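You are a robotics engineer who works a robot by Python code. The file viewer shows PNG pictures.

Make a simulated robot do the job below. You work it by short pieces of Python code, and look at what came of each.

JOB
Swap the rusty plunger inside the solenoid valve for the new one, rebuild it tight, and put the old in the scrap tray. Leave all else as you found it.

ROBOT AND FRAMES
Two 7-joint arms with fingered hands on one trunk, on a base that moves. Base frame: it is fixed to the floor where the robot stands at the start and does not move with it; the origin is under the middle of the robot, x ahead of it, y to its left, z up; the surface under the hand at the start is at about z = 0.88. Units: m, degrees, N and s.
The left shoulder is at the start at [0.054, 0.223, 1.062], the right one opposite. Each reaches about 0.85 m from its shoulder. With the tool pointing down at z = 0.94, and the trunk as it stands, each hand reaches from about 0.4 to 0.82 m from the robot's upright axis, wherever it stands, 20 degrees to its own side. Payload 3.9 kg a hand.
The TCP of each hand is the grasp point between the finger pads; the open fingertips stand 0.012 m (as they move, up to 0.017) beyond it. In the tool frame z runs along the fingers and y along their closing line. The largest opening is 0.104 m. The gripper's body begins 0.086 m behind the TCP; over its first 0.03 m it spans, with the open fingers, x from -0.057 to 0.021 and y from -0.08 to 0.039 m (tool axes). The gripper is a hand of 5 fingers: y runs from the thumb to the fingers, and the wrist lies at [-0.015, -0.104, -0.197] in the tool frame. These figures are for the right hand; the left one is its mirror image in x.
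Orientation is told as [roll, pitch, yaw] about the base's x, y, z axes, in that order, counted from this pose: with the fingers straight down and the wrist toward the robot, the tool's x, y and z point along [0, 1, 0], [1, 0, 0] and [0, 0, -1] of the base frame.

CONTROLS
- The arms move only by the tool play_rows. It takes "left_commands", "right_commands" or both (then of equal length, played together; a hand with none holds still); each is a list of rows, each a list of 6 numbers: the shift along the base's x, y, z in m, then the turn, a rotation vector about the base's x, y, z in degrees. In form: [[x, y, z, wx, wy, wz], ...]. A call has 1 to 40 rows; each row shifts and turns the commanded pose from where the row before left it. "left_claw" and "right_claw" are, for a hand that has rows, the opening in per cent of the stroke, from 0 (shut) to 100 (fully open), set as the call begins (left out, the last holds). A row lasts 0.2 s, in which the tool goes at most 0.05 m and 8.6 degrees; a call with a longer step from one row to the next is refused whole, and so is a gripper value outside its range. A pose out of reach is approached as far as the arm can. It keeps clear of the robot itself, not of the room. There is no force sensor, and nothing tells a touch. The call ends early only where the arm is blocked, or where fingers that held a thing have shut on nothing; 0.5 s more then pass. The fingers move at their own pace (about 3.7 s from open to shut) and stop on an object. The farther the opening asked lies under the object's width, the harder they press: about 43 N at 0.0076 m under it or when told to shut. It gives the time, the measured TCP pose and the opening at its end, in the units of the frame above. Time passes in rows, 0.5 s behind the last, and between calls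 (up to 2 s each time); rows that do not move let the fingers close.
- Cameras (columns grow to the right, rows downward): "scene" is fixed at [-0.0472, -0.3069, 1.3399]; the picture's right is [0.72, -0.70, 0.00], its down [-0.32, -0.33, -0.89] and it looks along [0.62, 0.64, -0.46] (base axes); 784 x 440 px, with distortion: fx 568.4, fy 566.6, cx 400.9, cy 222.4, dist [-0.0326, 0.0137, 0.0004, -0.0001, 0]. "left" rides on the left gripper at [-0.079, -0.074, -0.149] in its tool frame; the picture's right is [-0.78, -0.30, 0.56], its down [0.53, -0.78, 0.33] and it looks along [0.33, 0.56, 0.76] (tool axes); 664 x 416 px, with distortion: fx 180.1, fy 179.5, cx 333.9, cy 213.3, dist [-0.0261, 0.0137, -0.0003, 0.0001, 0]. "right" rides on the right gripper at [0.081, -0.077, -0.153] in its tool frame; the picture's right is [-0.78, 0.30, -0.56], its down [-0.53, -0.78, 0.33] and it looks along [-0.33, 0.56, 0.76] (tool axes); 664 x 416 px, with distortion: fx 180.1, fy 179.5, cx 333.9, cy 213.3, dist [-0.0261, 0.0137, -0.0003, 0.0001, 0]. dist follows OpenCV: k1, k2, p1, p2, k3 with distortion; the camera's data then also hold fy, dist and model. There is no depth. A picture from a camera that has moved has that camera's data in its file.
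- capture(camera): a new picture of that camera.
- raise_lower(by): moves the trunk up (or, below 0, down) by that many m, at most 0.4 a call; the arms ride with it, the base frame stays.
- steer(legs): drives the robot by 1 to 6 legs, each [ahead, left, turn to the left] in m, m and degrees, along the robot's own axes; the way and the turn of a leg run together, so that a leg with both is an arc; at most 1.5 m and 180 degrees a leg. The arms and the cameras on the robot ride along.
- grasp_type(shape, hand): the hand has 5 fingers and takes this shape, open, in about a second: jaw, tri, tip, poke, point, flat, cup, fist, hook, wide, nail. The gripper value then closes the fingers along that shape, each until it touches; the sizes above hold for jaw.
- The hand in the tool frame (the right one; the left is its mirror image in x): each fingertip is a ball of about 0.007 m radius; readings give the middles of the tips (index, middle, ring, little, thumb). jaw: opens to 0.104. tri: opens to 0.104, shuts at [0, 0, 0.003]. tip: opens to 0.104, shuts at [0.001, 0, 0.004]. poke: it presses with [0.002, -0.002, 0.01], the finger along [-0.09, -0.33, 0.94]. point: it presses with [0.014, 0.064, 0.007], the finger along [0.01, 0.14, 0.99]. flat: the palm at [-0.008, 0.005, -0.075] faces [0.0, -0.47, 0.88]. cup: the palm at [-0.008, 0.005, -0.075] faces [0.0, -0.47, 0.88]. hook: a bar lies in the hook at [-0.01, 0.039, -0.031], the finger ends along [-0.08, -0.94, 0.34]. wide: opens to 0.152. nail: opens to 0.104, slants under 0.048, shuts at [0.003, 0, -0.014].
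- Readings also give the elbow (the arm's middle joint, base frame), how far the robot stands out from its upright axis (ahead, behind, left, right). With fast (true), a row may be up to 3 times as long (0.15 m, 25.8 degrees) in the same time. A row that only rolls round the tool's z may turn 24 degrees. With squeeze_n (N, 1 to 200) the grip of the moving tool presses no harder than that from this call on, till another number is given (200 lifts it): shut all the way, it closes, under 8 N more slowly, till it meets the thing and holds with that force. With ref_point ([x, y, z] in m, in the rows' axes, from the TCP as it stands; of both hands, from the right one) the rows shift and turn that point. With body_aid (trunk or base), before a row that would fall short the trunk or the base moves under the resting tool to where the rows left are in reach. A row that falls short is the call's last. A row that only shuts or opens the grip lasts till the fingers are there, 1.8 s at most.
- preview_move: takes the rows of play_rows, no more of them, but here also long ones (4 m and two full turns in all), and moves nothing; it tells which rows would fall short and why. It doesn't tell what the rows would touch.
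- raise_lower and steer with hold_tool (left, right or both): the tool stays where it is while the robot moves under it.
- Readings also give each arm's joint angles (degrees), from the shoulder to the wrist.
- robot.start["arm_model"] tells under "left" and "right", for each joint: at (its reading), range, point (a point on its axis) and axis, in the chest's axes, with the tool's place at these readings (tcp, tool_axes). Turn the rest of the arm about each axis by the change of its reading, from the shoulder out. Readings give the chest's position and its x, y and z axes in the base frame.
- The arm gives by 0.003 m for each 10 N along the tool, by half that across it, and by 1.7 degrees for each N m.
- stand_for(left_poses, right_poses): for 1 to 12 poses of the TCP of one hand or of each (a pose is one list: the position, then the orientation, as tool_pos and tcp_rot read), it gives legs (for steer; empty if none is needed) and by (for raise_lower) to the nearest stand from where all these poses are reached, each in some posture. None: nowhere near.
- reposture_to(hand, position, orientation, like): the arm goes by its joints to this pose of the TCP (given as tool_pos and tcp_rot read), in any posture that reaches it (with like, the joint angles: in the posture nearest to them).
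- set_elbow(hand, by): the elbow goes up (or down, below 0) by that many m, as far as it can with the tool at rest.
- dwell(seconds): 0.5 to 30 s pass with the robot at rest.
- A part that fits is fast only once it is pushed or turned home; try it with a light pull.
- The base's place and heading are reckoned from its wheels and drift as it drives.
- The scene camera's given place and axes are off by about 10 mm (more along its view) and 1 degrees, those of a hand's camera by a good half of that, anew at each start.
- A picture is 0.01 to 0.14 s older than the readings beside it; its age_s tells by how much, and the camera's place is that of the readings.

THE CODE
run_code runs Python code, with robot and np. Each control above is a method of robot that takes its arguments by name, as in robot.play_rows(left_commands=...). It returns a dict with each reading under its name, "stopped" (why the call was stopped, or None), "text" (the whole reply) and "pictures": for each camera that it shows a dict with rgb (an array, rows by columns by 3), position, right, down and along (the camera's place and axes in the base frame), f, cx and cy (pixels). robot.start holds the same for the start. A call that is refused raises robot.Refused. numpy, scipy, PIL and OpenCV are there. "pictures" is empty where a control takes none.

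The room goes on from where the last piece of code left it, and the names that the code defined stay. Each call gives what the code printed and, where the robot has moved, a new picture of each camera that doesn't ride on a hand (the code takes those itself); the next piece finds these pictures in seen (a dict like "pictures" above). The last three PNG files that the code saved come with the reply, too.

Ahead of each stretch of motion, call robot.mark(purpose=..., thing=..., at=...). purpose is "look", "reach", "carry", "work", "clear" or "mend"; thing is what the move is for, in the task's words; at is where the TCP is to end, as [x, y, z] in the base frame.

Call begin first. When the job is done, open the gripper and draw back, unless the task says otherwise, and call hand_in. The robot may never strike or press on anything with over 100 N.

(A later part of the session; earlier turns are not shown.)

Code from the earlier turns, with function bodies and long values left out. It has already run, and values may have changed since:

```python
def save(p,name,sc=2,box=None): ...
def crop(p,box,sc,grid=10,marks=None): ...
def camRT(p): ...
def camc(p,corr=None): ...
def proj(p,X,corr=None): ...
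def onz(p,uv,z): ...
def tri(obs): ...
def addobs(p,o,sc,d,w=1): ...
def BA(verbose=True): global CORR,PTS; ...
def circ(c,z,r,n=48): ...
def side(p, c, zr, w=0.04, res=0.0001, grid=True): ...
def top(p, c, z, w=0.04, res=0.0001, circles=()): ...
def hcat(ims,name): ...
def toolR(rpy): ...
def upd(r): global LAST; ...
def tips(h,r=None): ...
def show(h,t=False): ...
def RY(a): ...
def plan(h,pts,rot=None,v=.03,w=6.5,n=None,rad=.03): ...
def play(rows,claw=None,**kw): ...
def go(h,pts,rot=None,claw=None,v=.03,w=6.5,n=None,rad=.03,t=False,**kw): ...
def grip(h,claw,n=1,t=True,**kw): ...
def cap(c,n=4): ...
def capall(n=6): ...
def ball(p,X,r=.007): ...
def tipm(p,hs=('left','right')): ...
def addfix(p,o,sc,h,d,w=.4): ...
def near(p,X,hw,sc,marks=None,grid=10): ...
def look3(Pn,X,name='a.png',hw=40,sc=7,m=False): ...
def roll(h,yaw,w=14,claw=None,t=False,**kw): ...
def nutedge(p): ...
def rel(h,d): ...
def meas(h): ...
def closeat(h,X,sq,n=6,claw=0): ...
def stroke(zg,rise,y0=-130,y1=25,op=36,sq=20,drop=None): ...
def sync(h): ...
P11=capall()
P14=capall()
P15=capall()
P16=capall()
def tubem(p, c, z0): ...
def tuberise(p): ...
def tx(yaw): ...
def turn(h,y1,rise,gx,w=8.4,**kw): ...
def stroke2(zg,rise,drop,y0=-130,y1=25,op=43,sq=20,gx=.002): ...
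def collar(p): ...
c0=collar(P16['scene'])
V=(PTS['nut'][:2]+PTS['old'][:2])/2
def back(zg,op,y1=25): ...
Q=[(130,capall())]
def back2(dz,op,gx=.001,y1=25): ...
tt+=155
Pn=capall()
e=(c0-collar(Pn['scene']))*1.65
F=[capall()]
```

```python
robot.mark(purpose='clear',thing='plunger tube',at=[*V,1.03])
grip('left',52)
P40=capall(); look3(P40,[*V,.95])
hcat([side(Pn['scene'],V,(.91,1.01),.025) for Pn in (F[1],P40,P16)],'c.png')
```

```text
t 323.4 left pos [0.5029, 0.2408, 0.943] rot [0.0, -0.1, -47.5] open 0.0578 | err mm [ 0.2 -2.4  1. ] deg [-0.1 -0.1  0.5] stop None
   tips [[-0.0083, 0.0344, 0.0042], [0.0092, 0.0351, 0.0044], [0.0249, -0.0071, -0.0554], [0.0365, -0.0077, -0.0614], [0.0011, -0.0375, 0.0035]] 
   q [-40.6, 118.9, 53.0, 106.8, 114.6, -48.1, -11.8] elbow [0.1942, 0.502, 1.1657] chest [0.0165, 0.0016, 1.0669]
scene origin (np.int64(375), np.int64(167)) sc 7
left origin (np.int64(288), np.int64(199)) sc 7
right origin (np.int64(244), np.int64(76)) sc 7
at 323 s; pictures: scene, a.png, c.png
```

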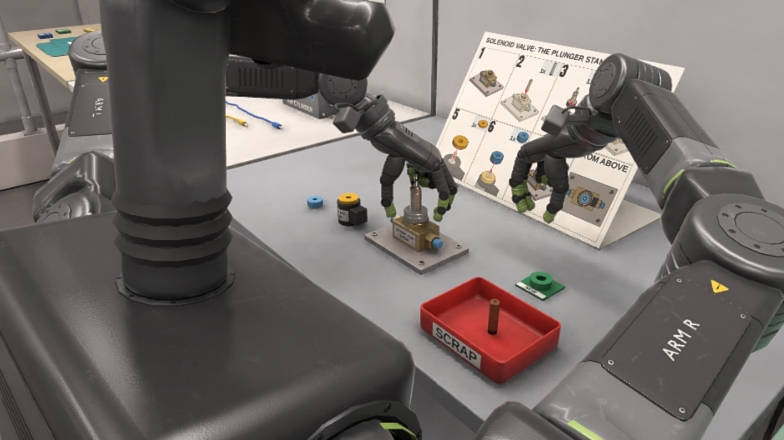

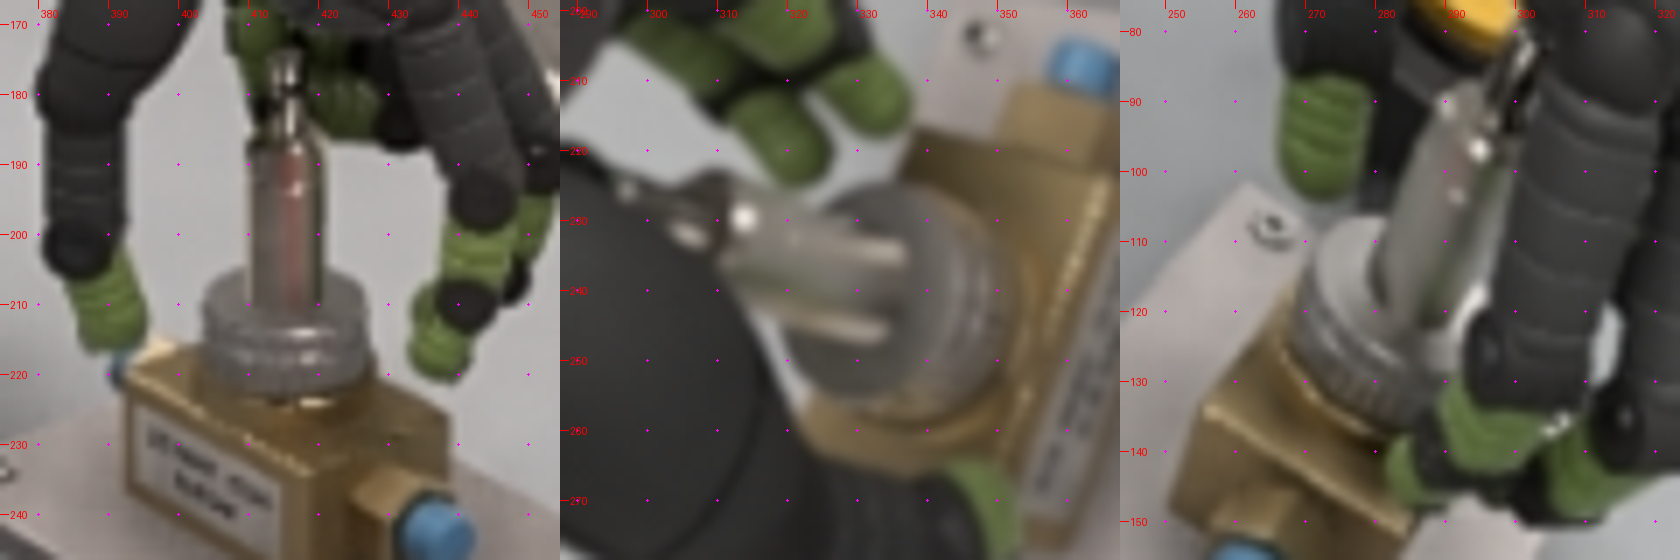

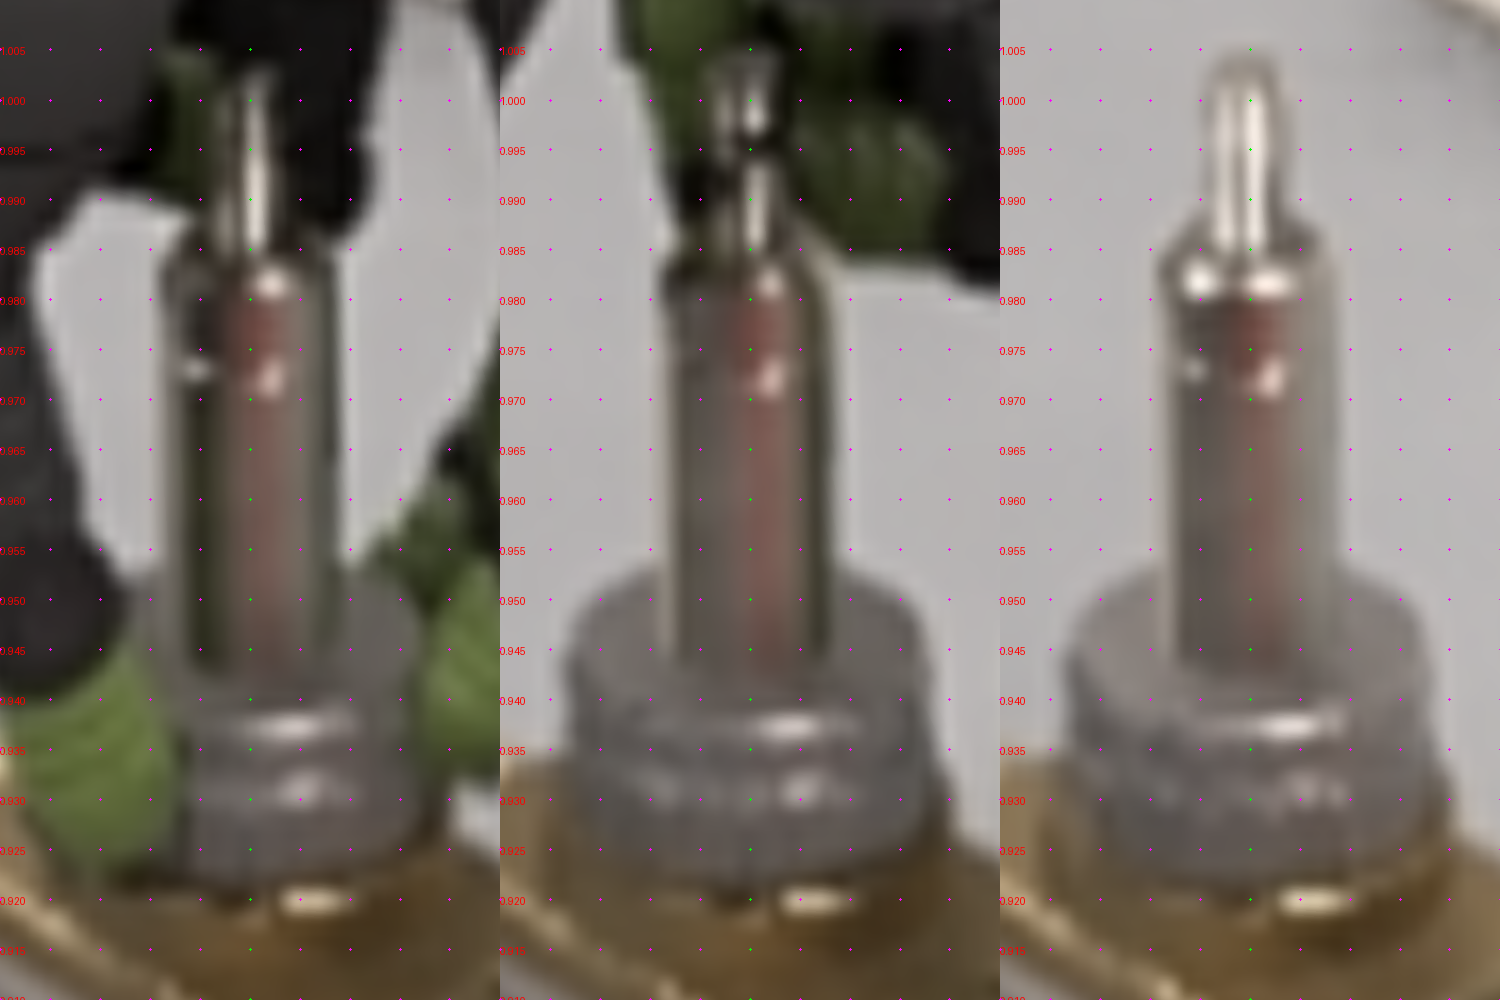

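```python
sync('left'); p=meas('left'); CP=np.array([.483,.383])
robot.mark(purpose='reach',thing='coil with its washer',at=[*CP,.914])
go('left',[[V[0],V[1],1.045],[*CP,1.02],[*CP,.945]],rot=-5,claw=52,v=.028,rad=.025,t=True)
P41=capall(); look3(P41,[*CP,.92],hw=30,sc=10)
hcat([top(P41[c],CP,.9275,.03,circles=(.017,.005)) for c in P41],'b.png')
hcat([side(Pn['scene'],V,(.91,1.01),.025) for Pn in (P41,P16)],'c.png')
```

```text
t 326.3 left pos [0.4852, 0.3856, 0.9454] rot [-0.3, 0.1, -4.4] open 0.0564 | err mm [2.2 2.6 0.4] deg [-0.3  0.1  0.6] stop None
   tips [[-0.0083, 0.0344, 0.0042], [0.0092, 0.0351, 0.0044], [0.0249, -0.0071, -0.0554], [0.0365, -0.0077, -0.0614], [0.0001, -0.035, 0.0029]] 
   q [-22.6, 101.8, 40.3, 112.8, 85.3, -60.5, 29.7] elbow [0.1078, 0.5395, 1.1206] chest [0.0163, 0.0019, 1.0674]
scene origin (np.int64(319), np.int64(170)) sc 10
left origin (np.int64(317), np.int64(213)) sc 10
right origin (np.int64(262), np.int64(48)) sc 10
at 326 s; pictures: scene, a.png, b.png, c.png
```

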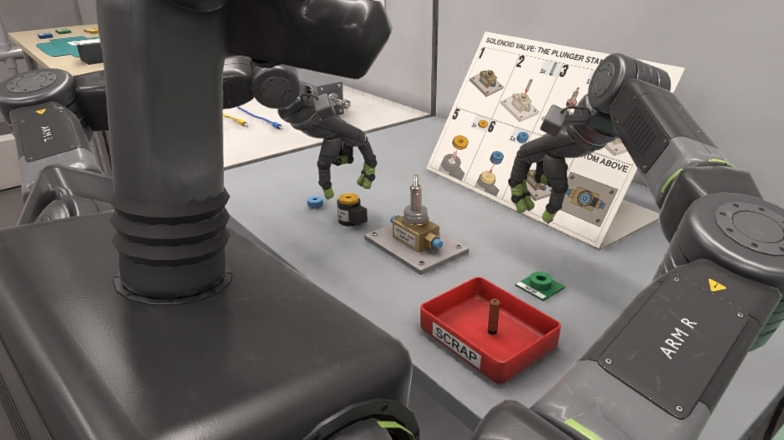

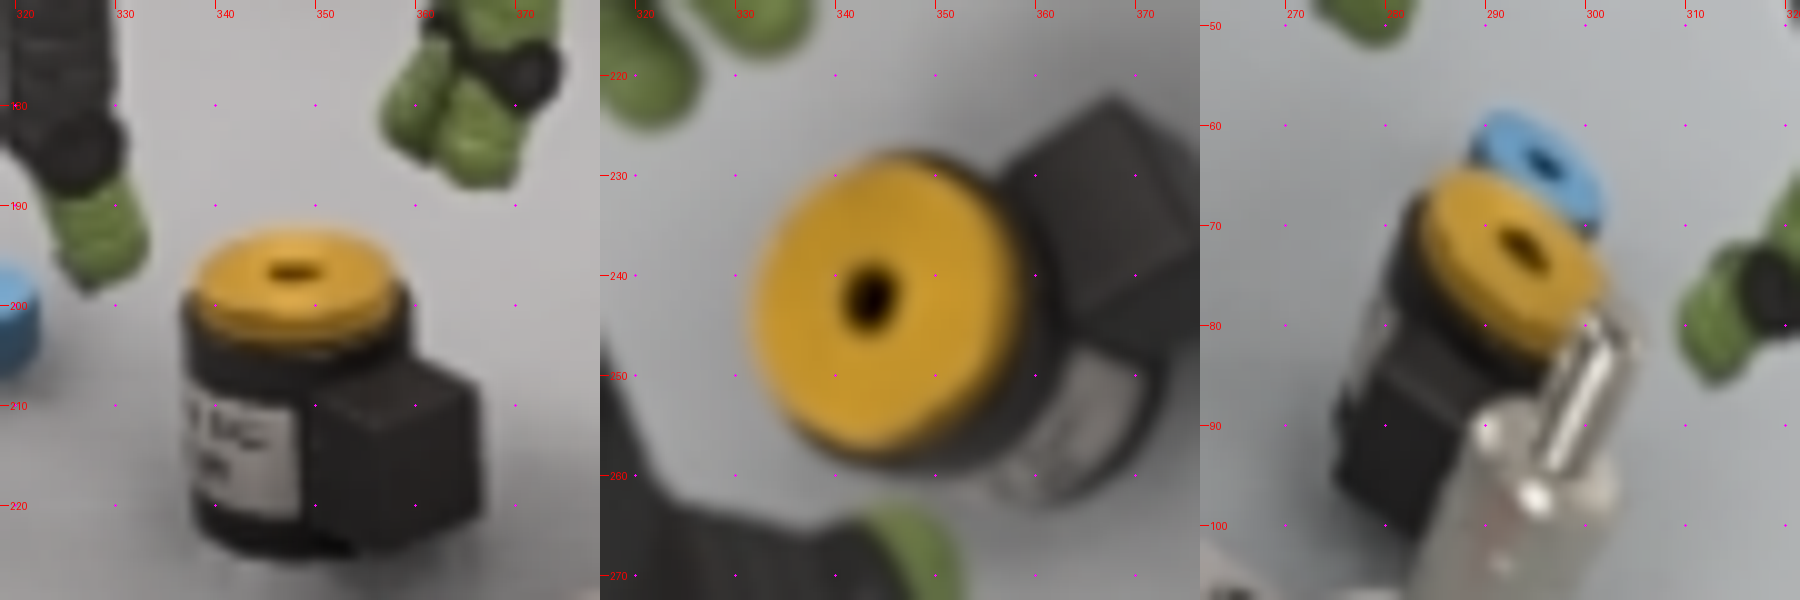

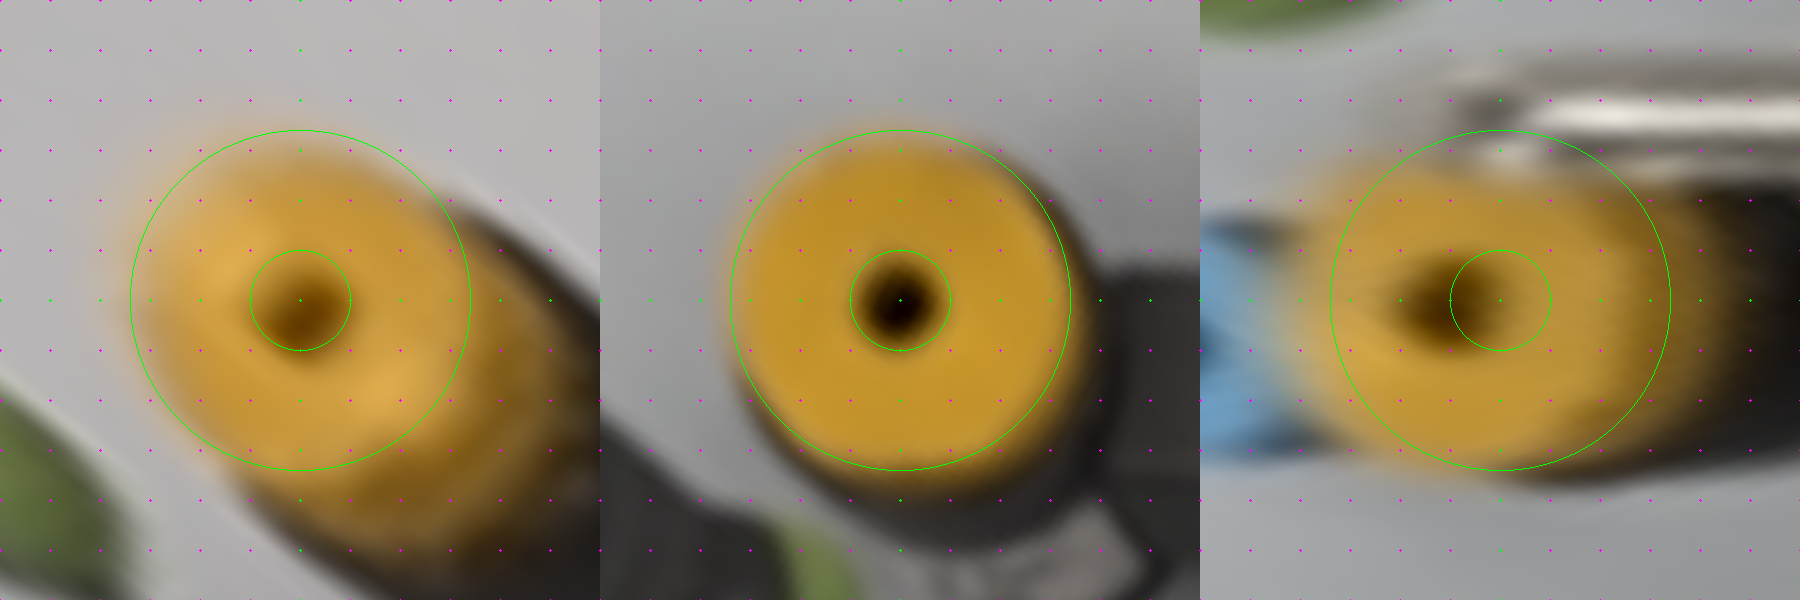

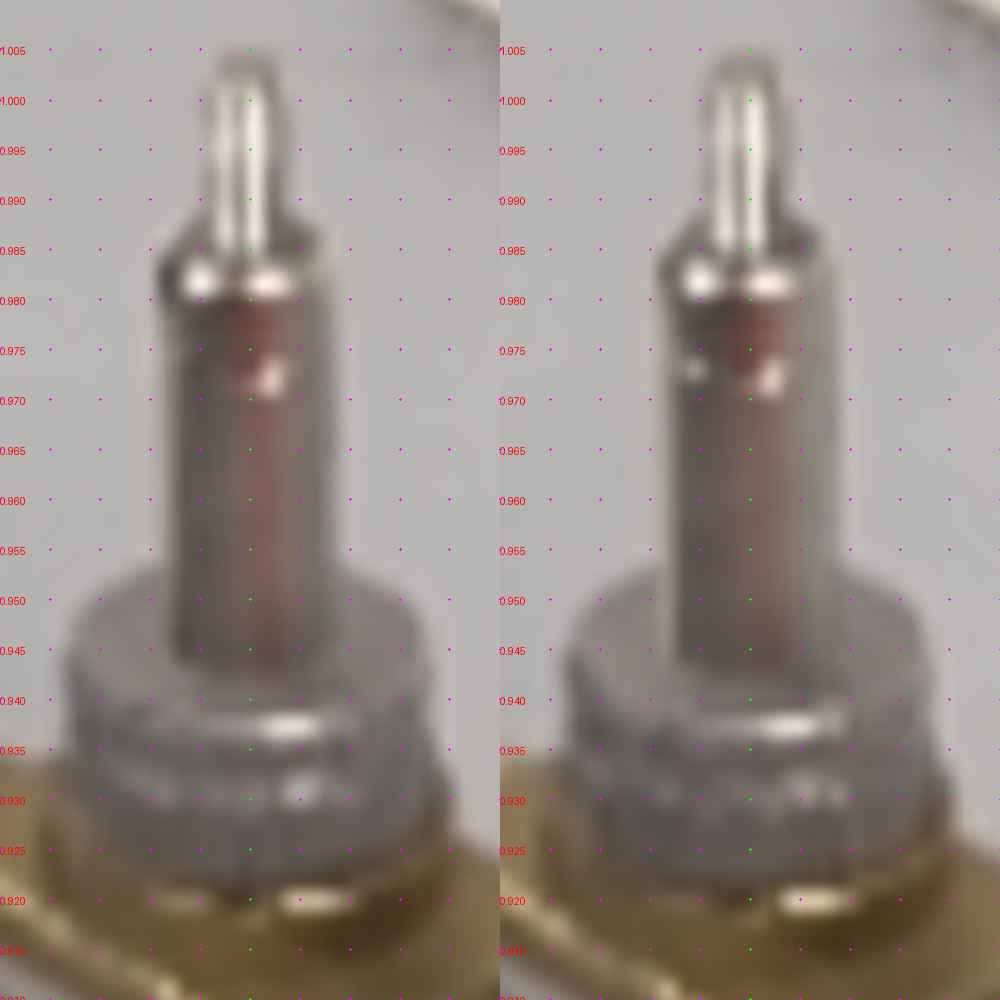

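```python
sync('left'); G=np.array([.4835,.3832])
go('left',[[*G,.93],[*G,.914]],v=.012,claw=46)
grip('left',0,n=7,squeeze_n=10)
P42=capall()
hcat([near(Pn[c],np.array(Pn[c]['read']['left_tool_pos']),35,6) for Pn in (P15,P42) for c in ('scene','left')],'a.png')
```

```text
t 327.5 left pos [0.48, 0.3837, 0.9129] rot [-0.3, 0.1, -4.5] open 0.0476 | err mm [-3.5  0.5 -1.1] deg [-0.3  0.1  0.5] stop None
t 330.0 left pos [0.4799, 0.3839, 0.9125] rot [-0.3, 0.1, -4.5] open 0.0352 | err mm [-3.6  0.7 -1.5] deg [-0.3  0.1  0.5] stop None
   tips [[-0.0082, 0.0231, 0.0042], [0.0087, 0.0236, 0.0032], [0.0253, -0.0052, -0.0654], [0.0366, -0.0063, -0.0698], [-0.0002, -0.0252, 0.0019]] 
   q [-25.0, 100.3, 37.7, 114.9, 80.8, -56.9, 31.9] elbow [0.1055, 0.5404, 1.1123] chest [0.0164, 0.002, 1.0673]
scene origin (np.int64(380), np.int64(146)) sc 6
left origin (np.int64(299), np.int64(203)) sc 6
scene origin (np.int64(312), np.int64(170)) sc 6
left origin (np.int64(298), np.int64(206)) sc 6
at 330 s; pictures: scene, a.png
```

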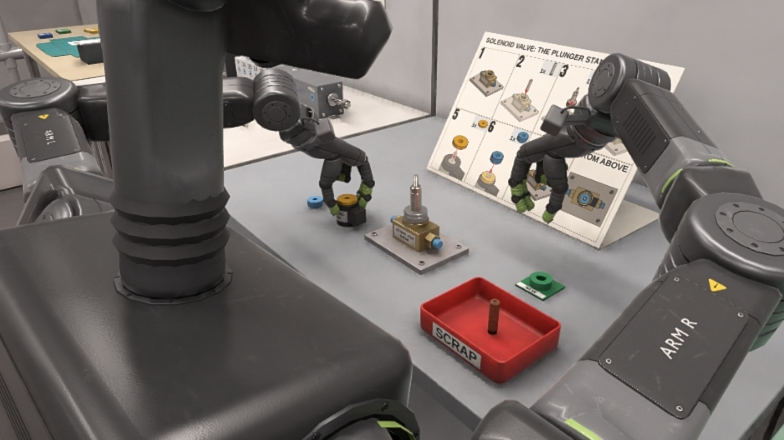

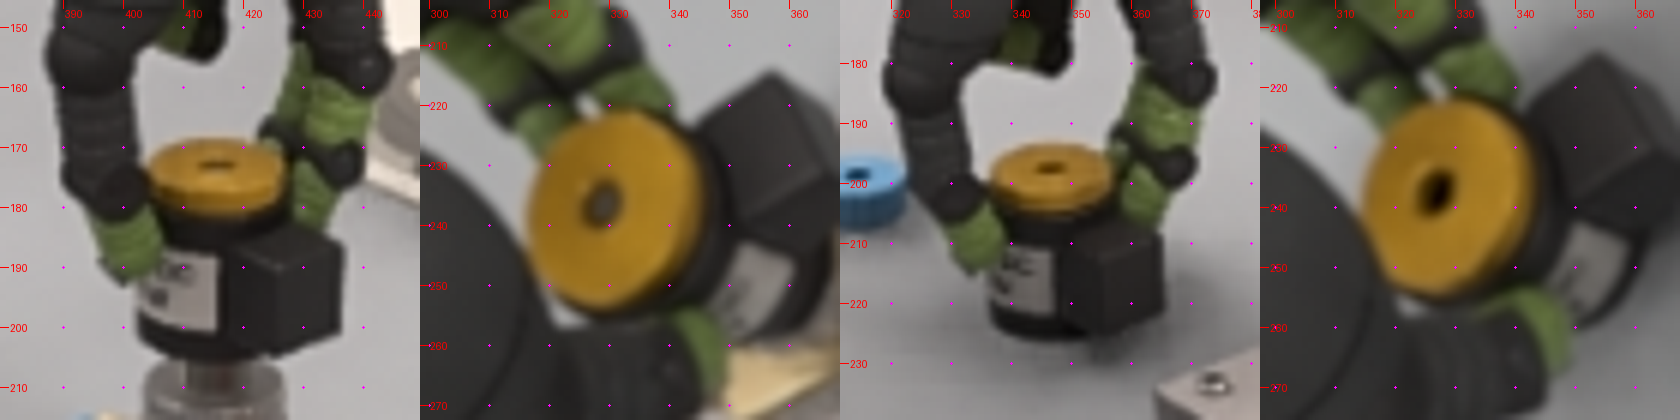

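```python
sync('left'); p=meas('left')
robot.mark(purpose='carry',thing='coil with its washer onto the tube',at=[*V,.978])
go('left',[[p[0],p[1],1.065],[*V,1.07],[*V,1.036]],v=.016,rad=.035,t=True)
P43=capall()
hcat([side(P43[c],V,(.95,1.07),.03) for c in P43],'c.png')
```

```text
t 334.8 left pos [0.5034, 0.2418, 1.0365] rot [-0.2, 0.1, -4.5] open 0.0327 | err mm [-0.1 -2.1  0.5] deg [-0.2  0.1  0.5] stop None
   tips [[-0.0082, 0.0231, 0.0042], [0.0087, 0.0236, 0.0032], [0.025, -0.0043, -0.0655], [0.0365, -0.0052, -0.0695], [-0.0007, -0.0247, 0.0032]] 
   q [-23.4, 127.9, 49.8, 111.4, 95.9, -61.5, 49.4] elbow [0.175, 0.4732, 1.2359] chest [0.0166, 0.0014, 1.0679]
at 335 s; pictures: scene, c.png
```

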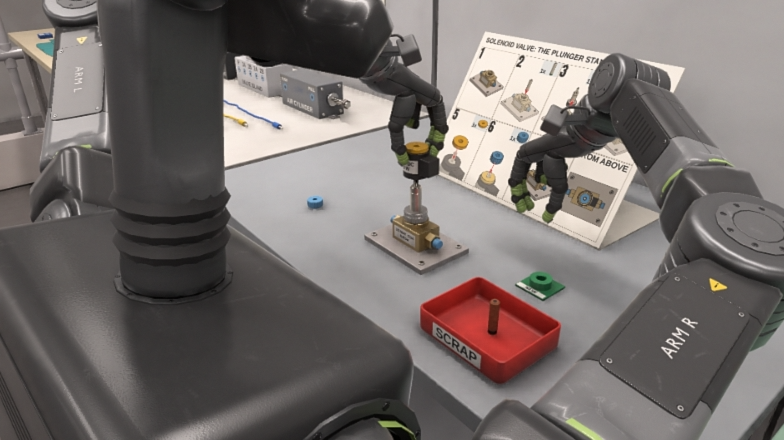

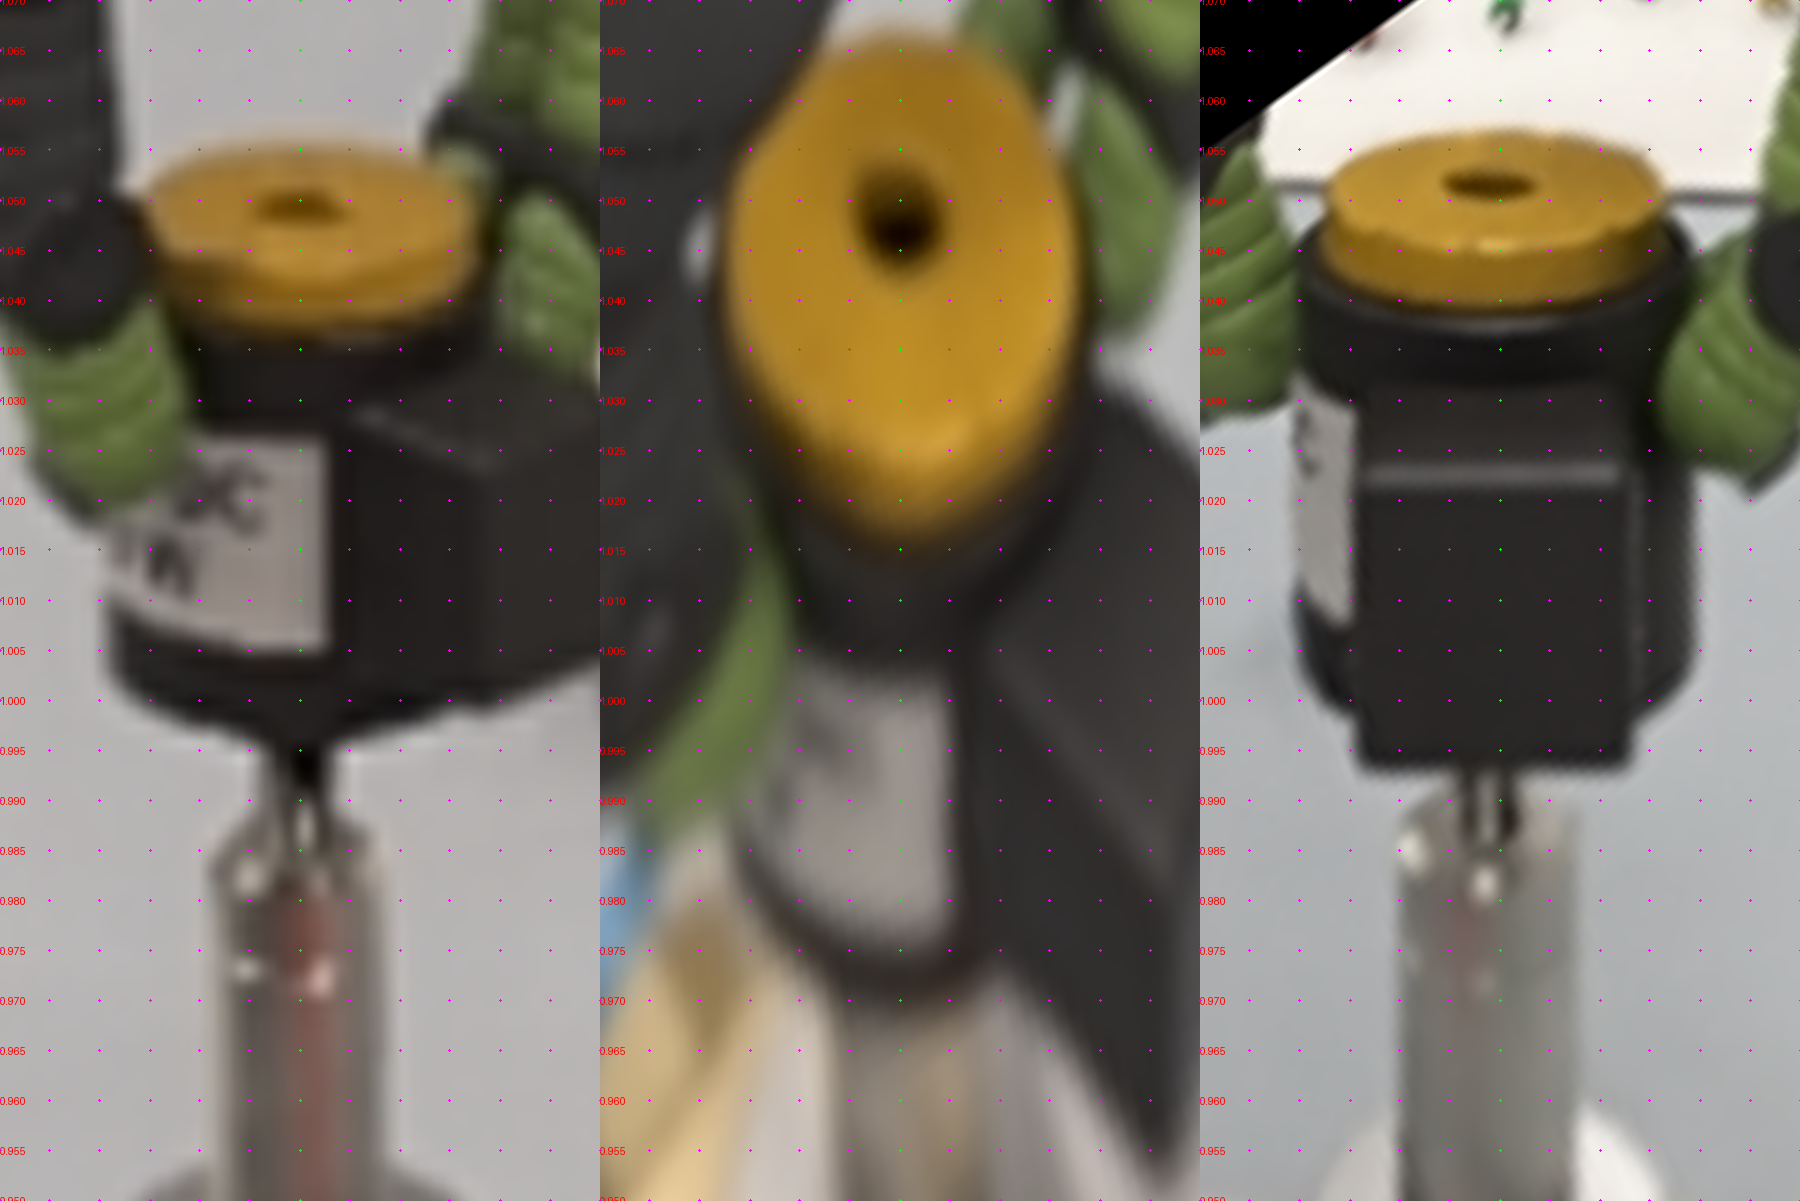

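```python
sync('left')
go('left',[rel('left',[-.0006,0,-.008]),rel('left',[-.0006,0,-.036])],rot=-10.3,v=.006,rad=.004,t=True)
P44=capall()
hcat([side(P44[c],V,(.92,1.04),.03) for c in P44],'c.png')
```

```text
t 337.0 left pos [0.5034, 0.2436, 1.0005] rot [0.1, 0.2, -9.7] open 0.0327 | err mm [0.6 1.8 0. ] deg [0.1 0.2 0.6] stop None
   tips [[-0.0082, 0.0231, 0.0042], [0.0087, 0.0236, 0.0032], [0.025, -0.0043, -0.0655], [0.0365, -0.0052, -0.0695], [-0.0005, -0.0254, 0.0027]] 
   q [-26.4, 125.6, 47.9, 114.0, 92.7, -56.4, 46.2] elbow [0.1816, 0.481, 1.2216] chest [0.0165, 0.0014, 1.0679]
at 337 s; pictures: scene, c.png
```

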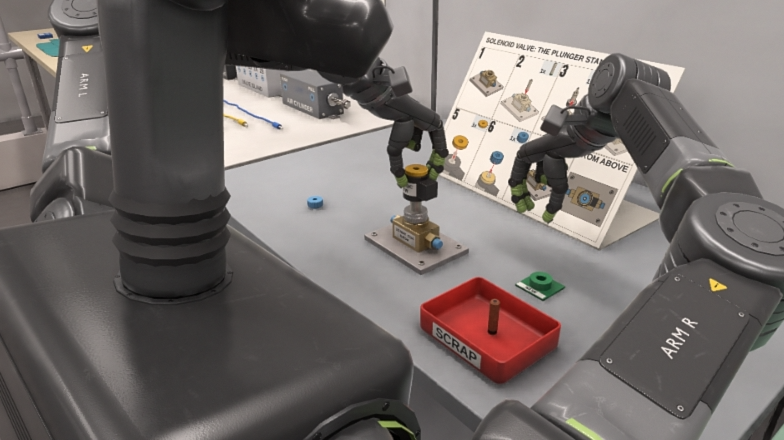

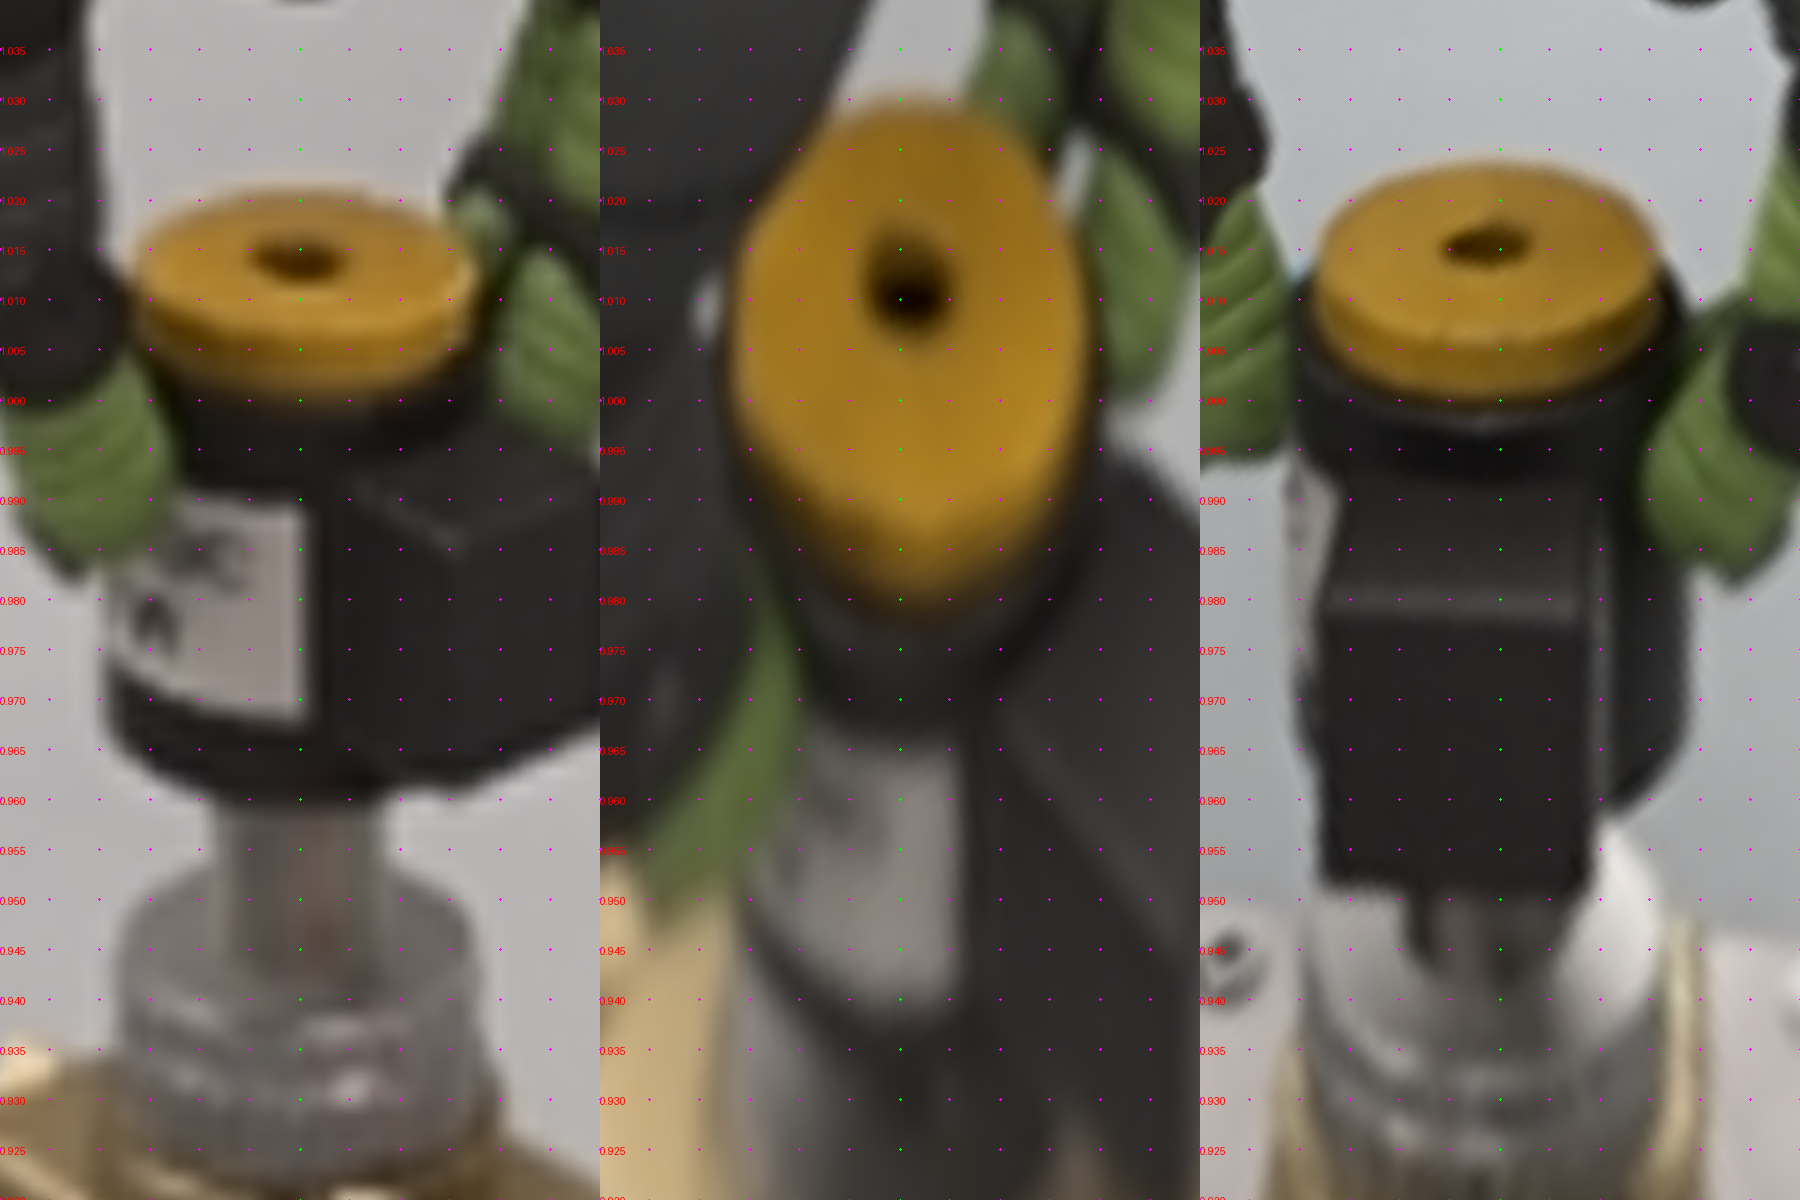

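```python
sync('left')
go('left',[rel('left',[0,0,-.0228])],v=.004,t=True)
P45=capall()
hcat([side(P45['scene'],V,(.92,1.02),.03),side(P45['right'],V,(.92,1.02),.03),side(P14['scene'],V,(.92,1.02),.03)],'c.png')
```

```text
t 339.0 left pos [0.5042, 0.2421, 0.9788] rot [0.1, 0.1, -9.7] open 0.0324 | err mm [ 0.8 -1.5  1.1] deg [0.1 0.1 0.6] stop None
   tips [[-0.0082, 0.0231, 0.0042], [0.0087, 0.0236, 0.0032], [0.025, -0.0043, -0.0655], [0.0365, -0.0052, -0.0695], [-0.0001, -0.0249, 0.0027]] 
   q [-29.4, 124.7, 47.8, 115.7, 88.4, -54.9, 48.7] elbow [0.1866, 0.4867, 1.2104] chest [0.0152, 0.0021, 1.0682]
at 339 s; pictures: scene, c.png
```

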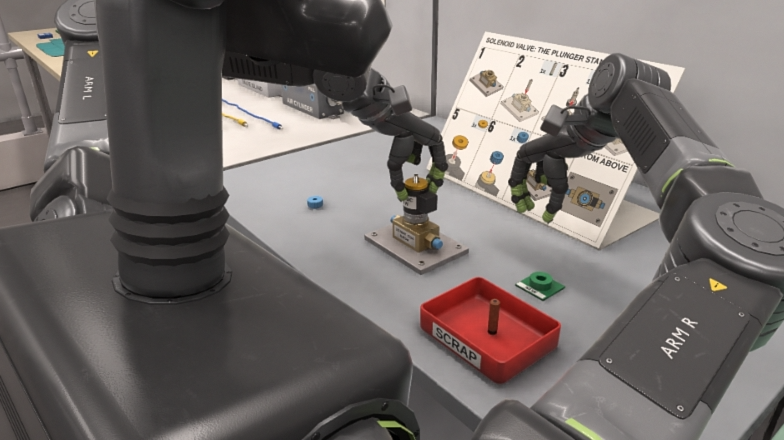

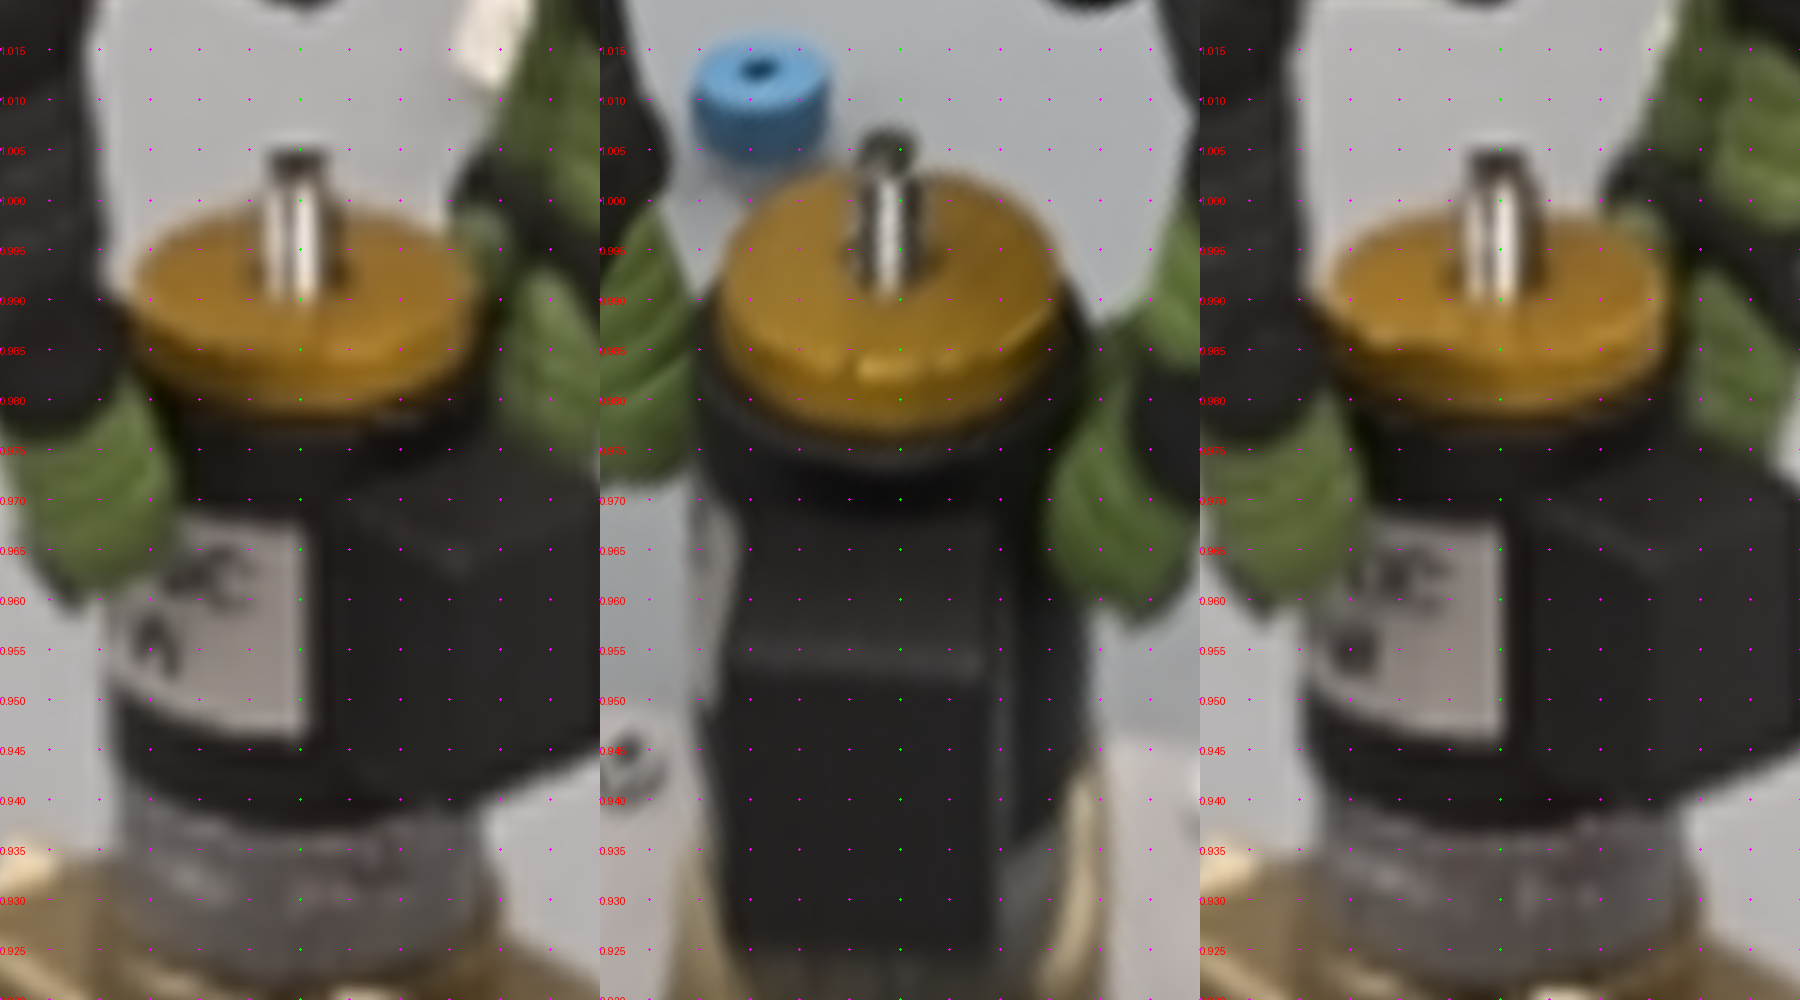

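```python
robot.mark(purpose='clear',thing='coil with its washer',at=[*V,1.04])
grip('left',50,t=False)
NT=PTS['nutT'][:2].copy(); print(PTS['nutT'])
robot.mark(purpose='reach',thing='blue nut',at=[*NT,.8935])
sync('left'); p=meas('left')
go('left',[[p[0],p[1],1.045],[NT[0],NT[1]-.03,1.01],[*NT,.96],[*NT,.915]],rot=0,v=.028,rad=.025,t=True)
P46=capall()
hcat([top(P46[c],NT,.895,.03,circles=(.014,.0045)) for c in P46],'b.png')
hcat([side(Pn['scene'],V,(.92,1.02),.035) for Pn in (P46,P11)],'c.png')
```

```text
t 340.8 left pos [0.5041, 0.2421, 0.9785] rot [0.1, 0.1, -9.7] open 0.0517 | err mm [ 0.7 -1.5  0.8] deg [0.1 0.1 0.6] stop None
[0.474  0.4725 0.896 ]
t 344.2 left pos [0.474, 0.473, 0.9147] rot [-0.2, 0.2, 0.2] open 0.0517 | err mm [ 0.   0.5 -0.3] deg [-0.2  0.2  0.2] stop None
   tips [[-0.0088, 0.0325, 0.0041], [0.0085, 0.033, 0.004], [0.0241, -0.0074, -0.0551], [0.0374, -0.0078, -0.062], [-0.0001, -0.0337, 0.0032]] 
   q [-19.9, 90.7, 37.7, 105.8, 82.1, -63.1, 18.5] elbow [0.0763, 0.55, 1.0687] chest [0.0155, 0.0023, 1.0674]
at 344 s; pictures: scene, b.png, c.png
```

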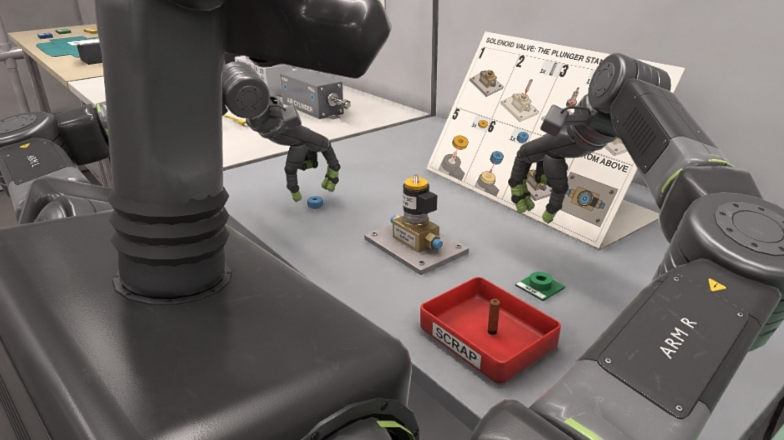

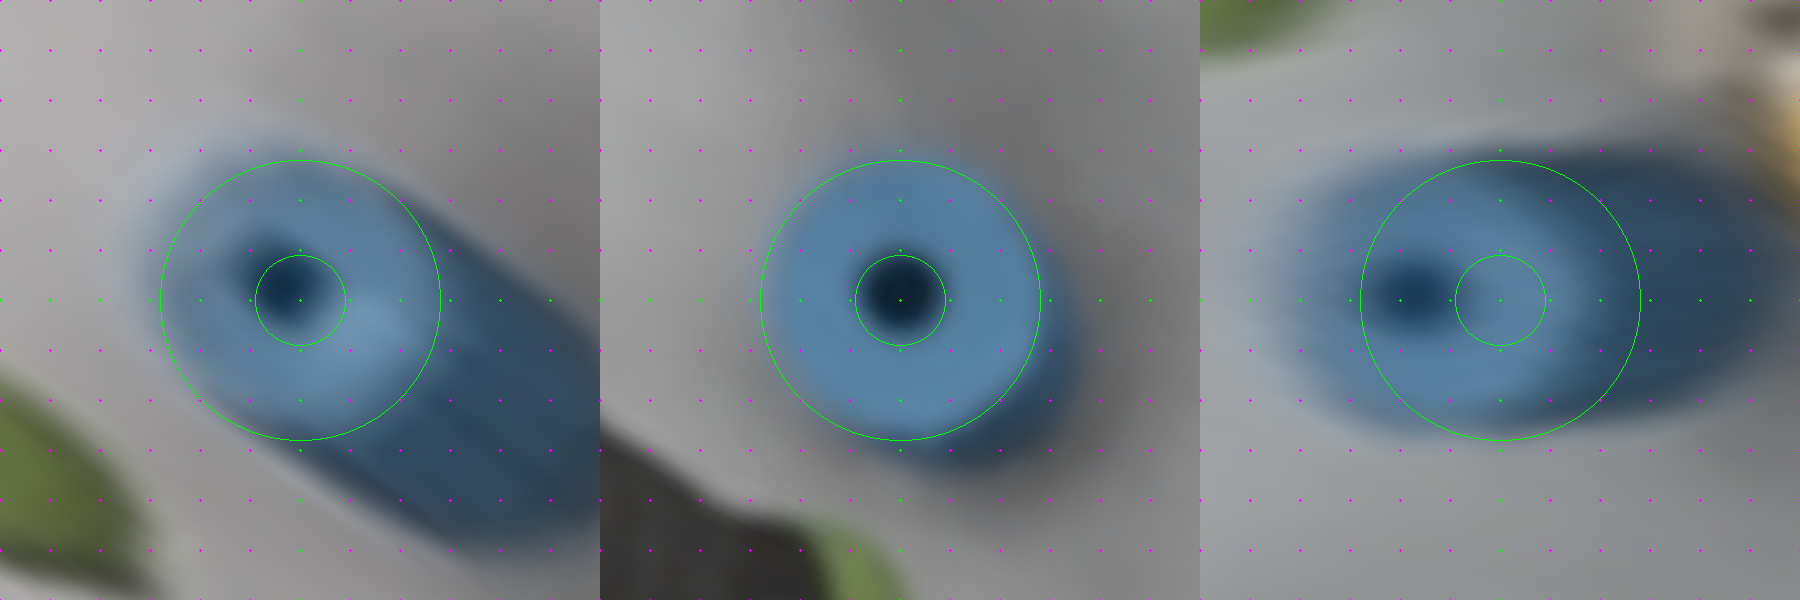

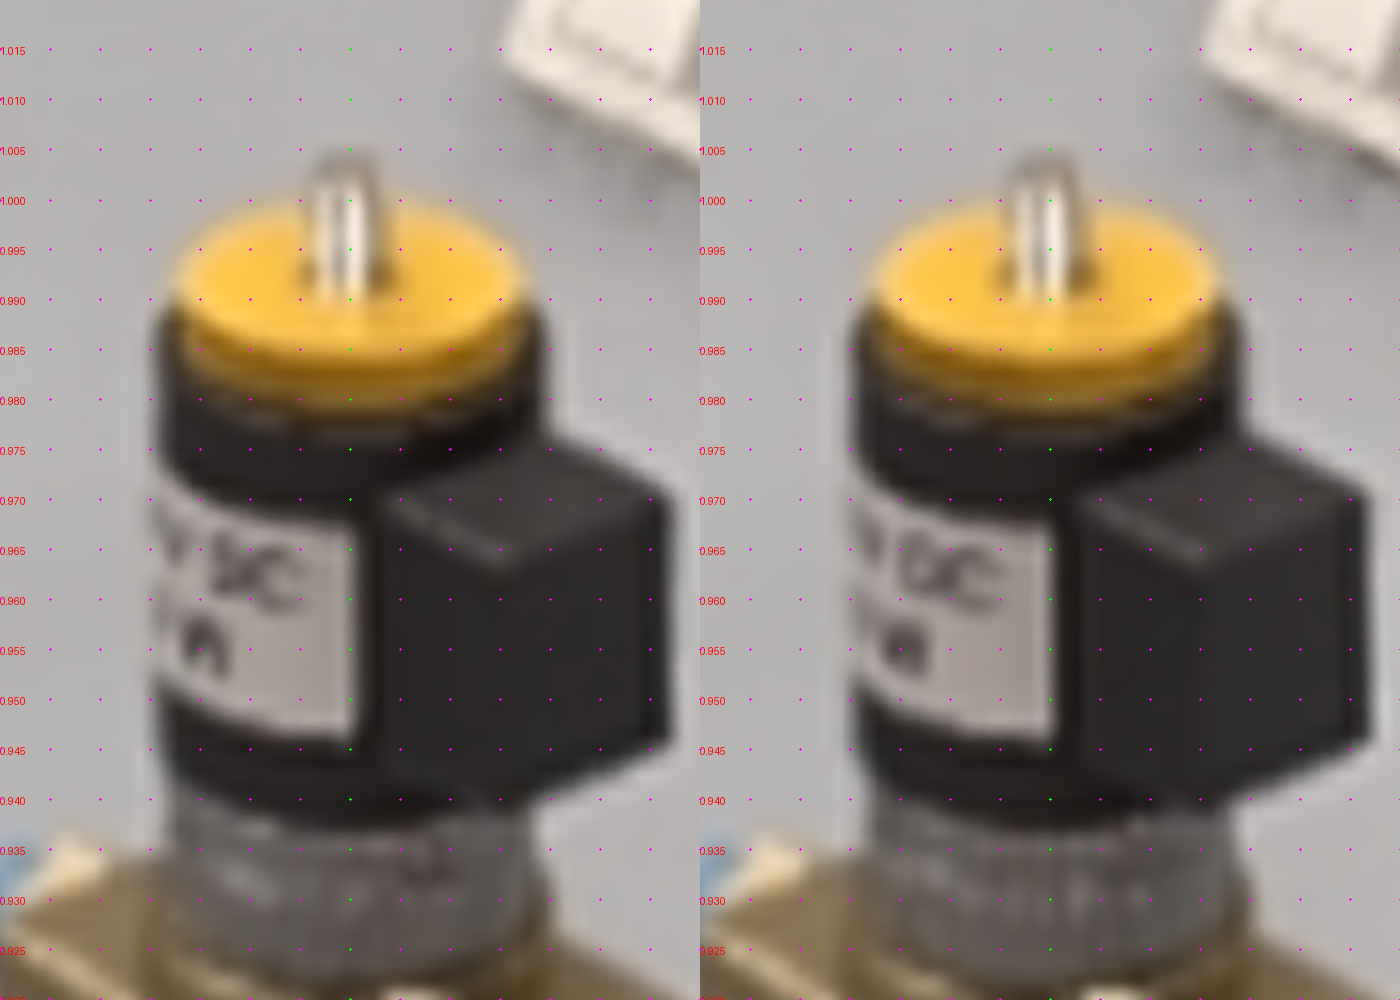

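```python
sync('left'); G=NT+[.0003,0]
go('left',[[*G,.894]],v=.008,claw=36)
grip('left',0,n=7,squeeze_n=12)
P47=capall()
hcat([near(Pn[c],np.array(Pn[c]['read']['left_tool_pos']),35,6) for Pn in (P11,P47) for c in ('scene','left')],'a.png')
```

```text
t 345.4 left pos [0.4747, 0.4707, 0.8947] rot [-0.2, 0.1, 0.1] open 0.0382 | err mm [ 0.4 -1.8  0.7] deg [-0.2  0.1  0.1] stop None
t 348.0 left pos [0.4749, 0.4709, 0.8943] rot [-0.2, 0.1, 0.1] open 0.0216 | err mm [ 0.6 -1.6  0.3] deg [-0.2  0.1  0.1] stop None
   tips [[-0.0088, 0.0152, 0.005], [0.009, 0.0158, 0.0023], [0.0246, -0.0038, -0.0655], [0.037, -0.0061, -0.0696], [-0.0002, -0.0196, 0.0015]] 
   q [-21.2, 90.1, 35.8, 106.3, 80.3, -60.2, 19.2] elbow [0.0727, 0.55, 1.0651] chest [0.0154, 0.0023, 1.0674]
scene origin (np.int64(278), np.int64(162)) sc 6
left origin (np.int64(300), np.int64(204)) sc 6
scene origin (np.int64(280), np.int64(165)) sc 6
left origin (np.int64(299), np.int64(203)) sc 6
at 348 s; pictures: scene, a.png
```

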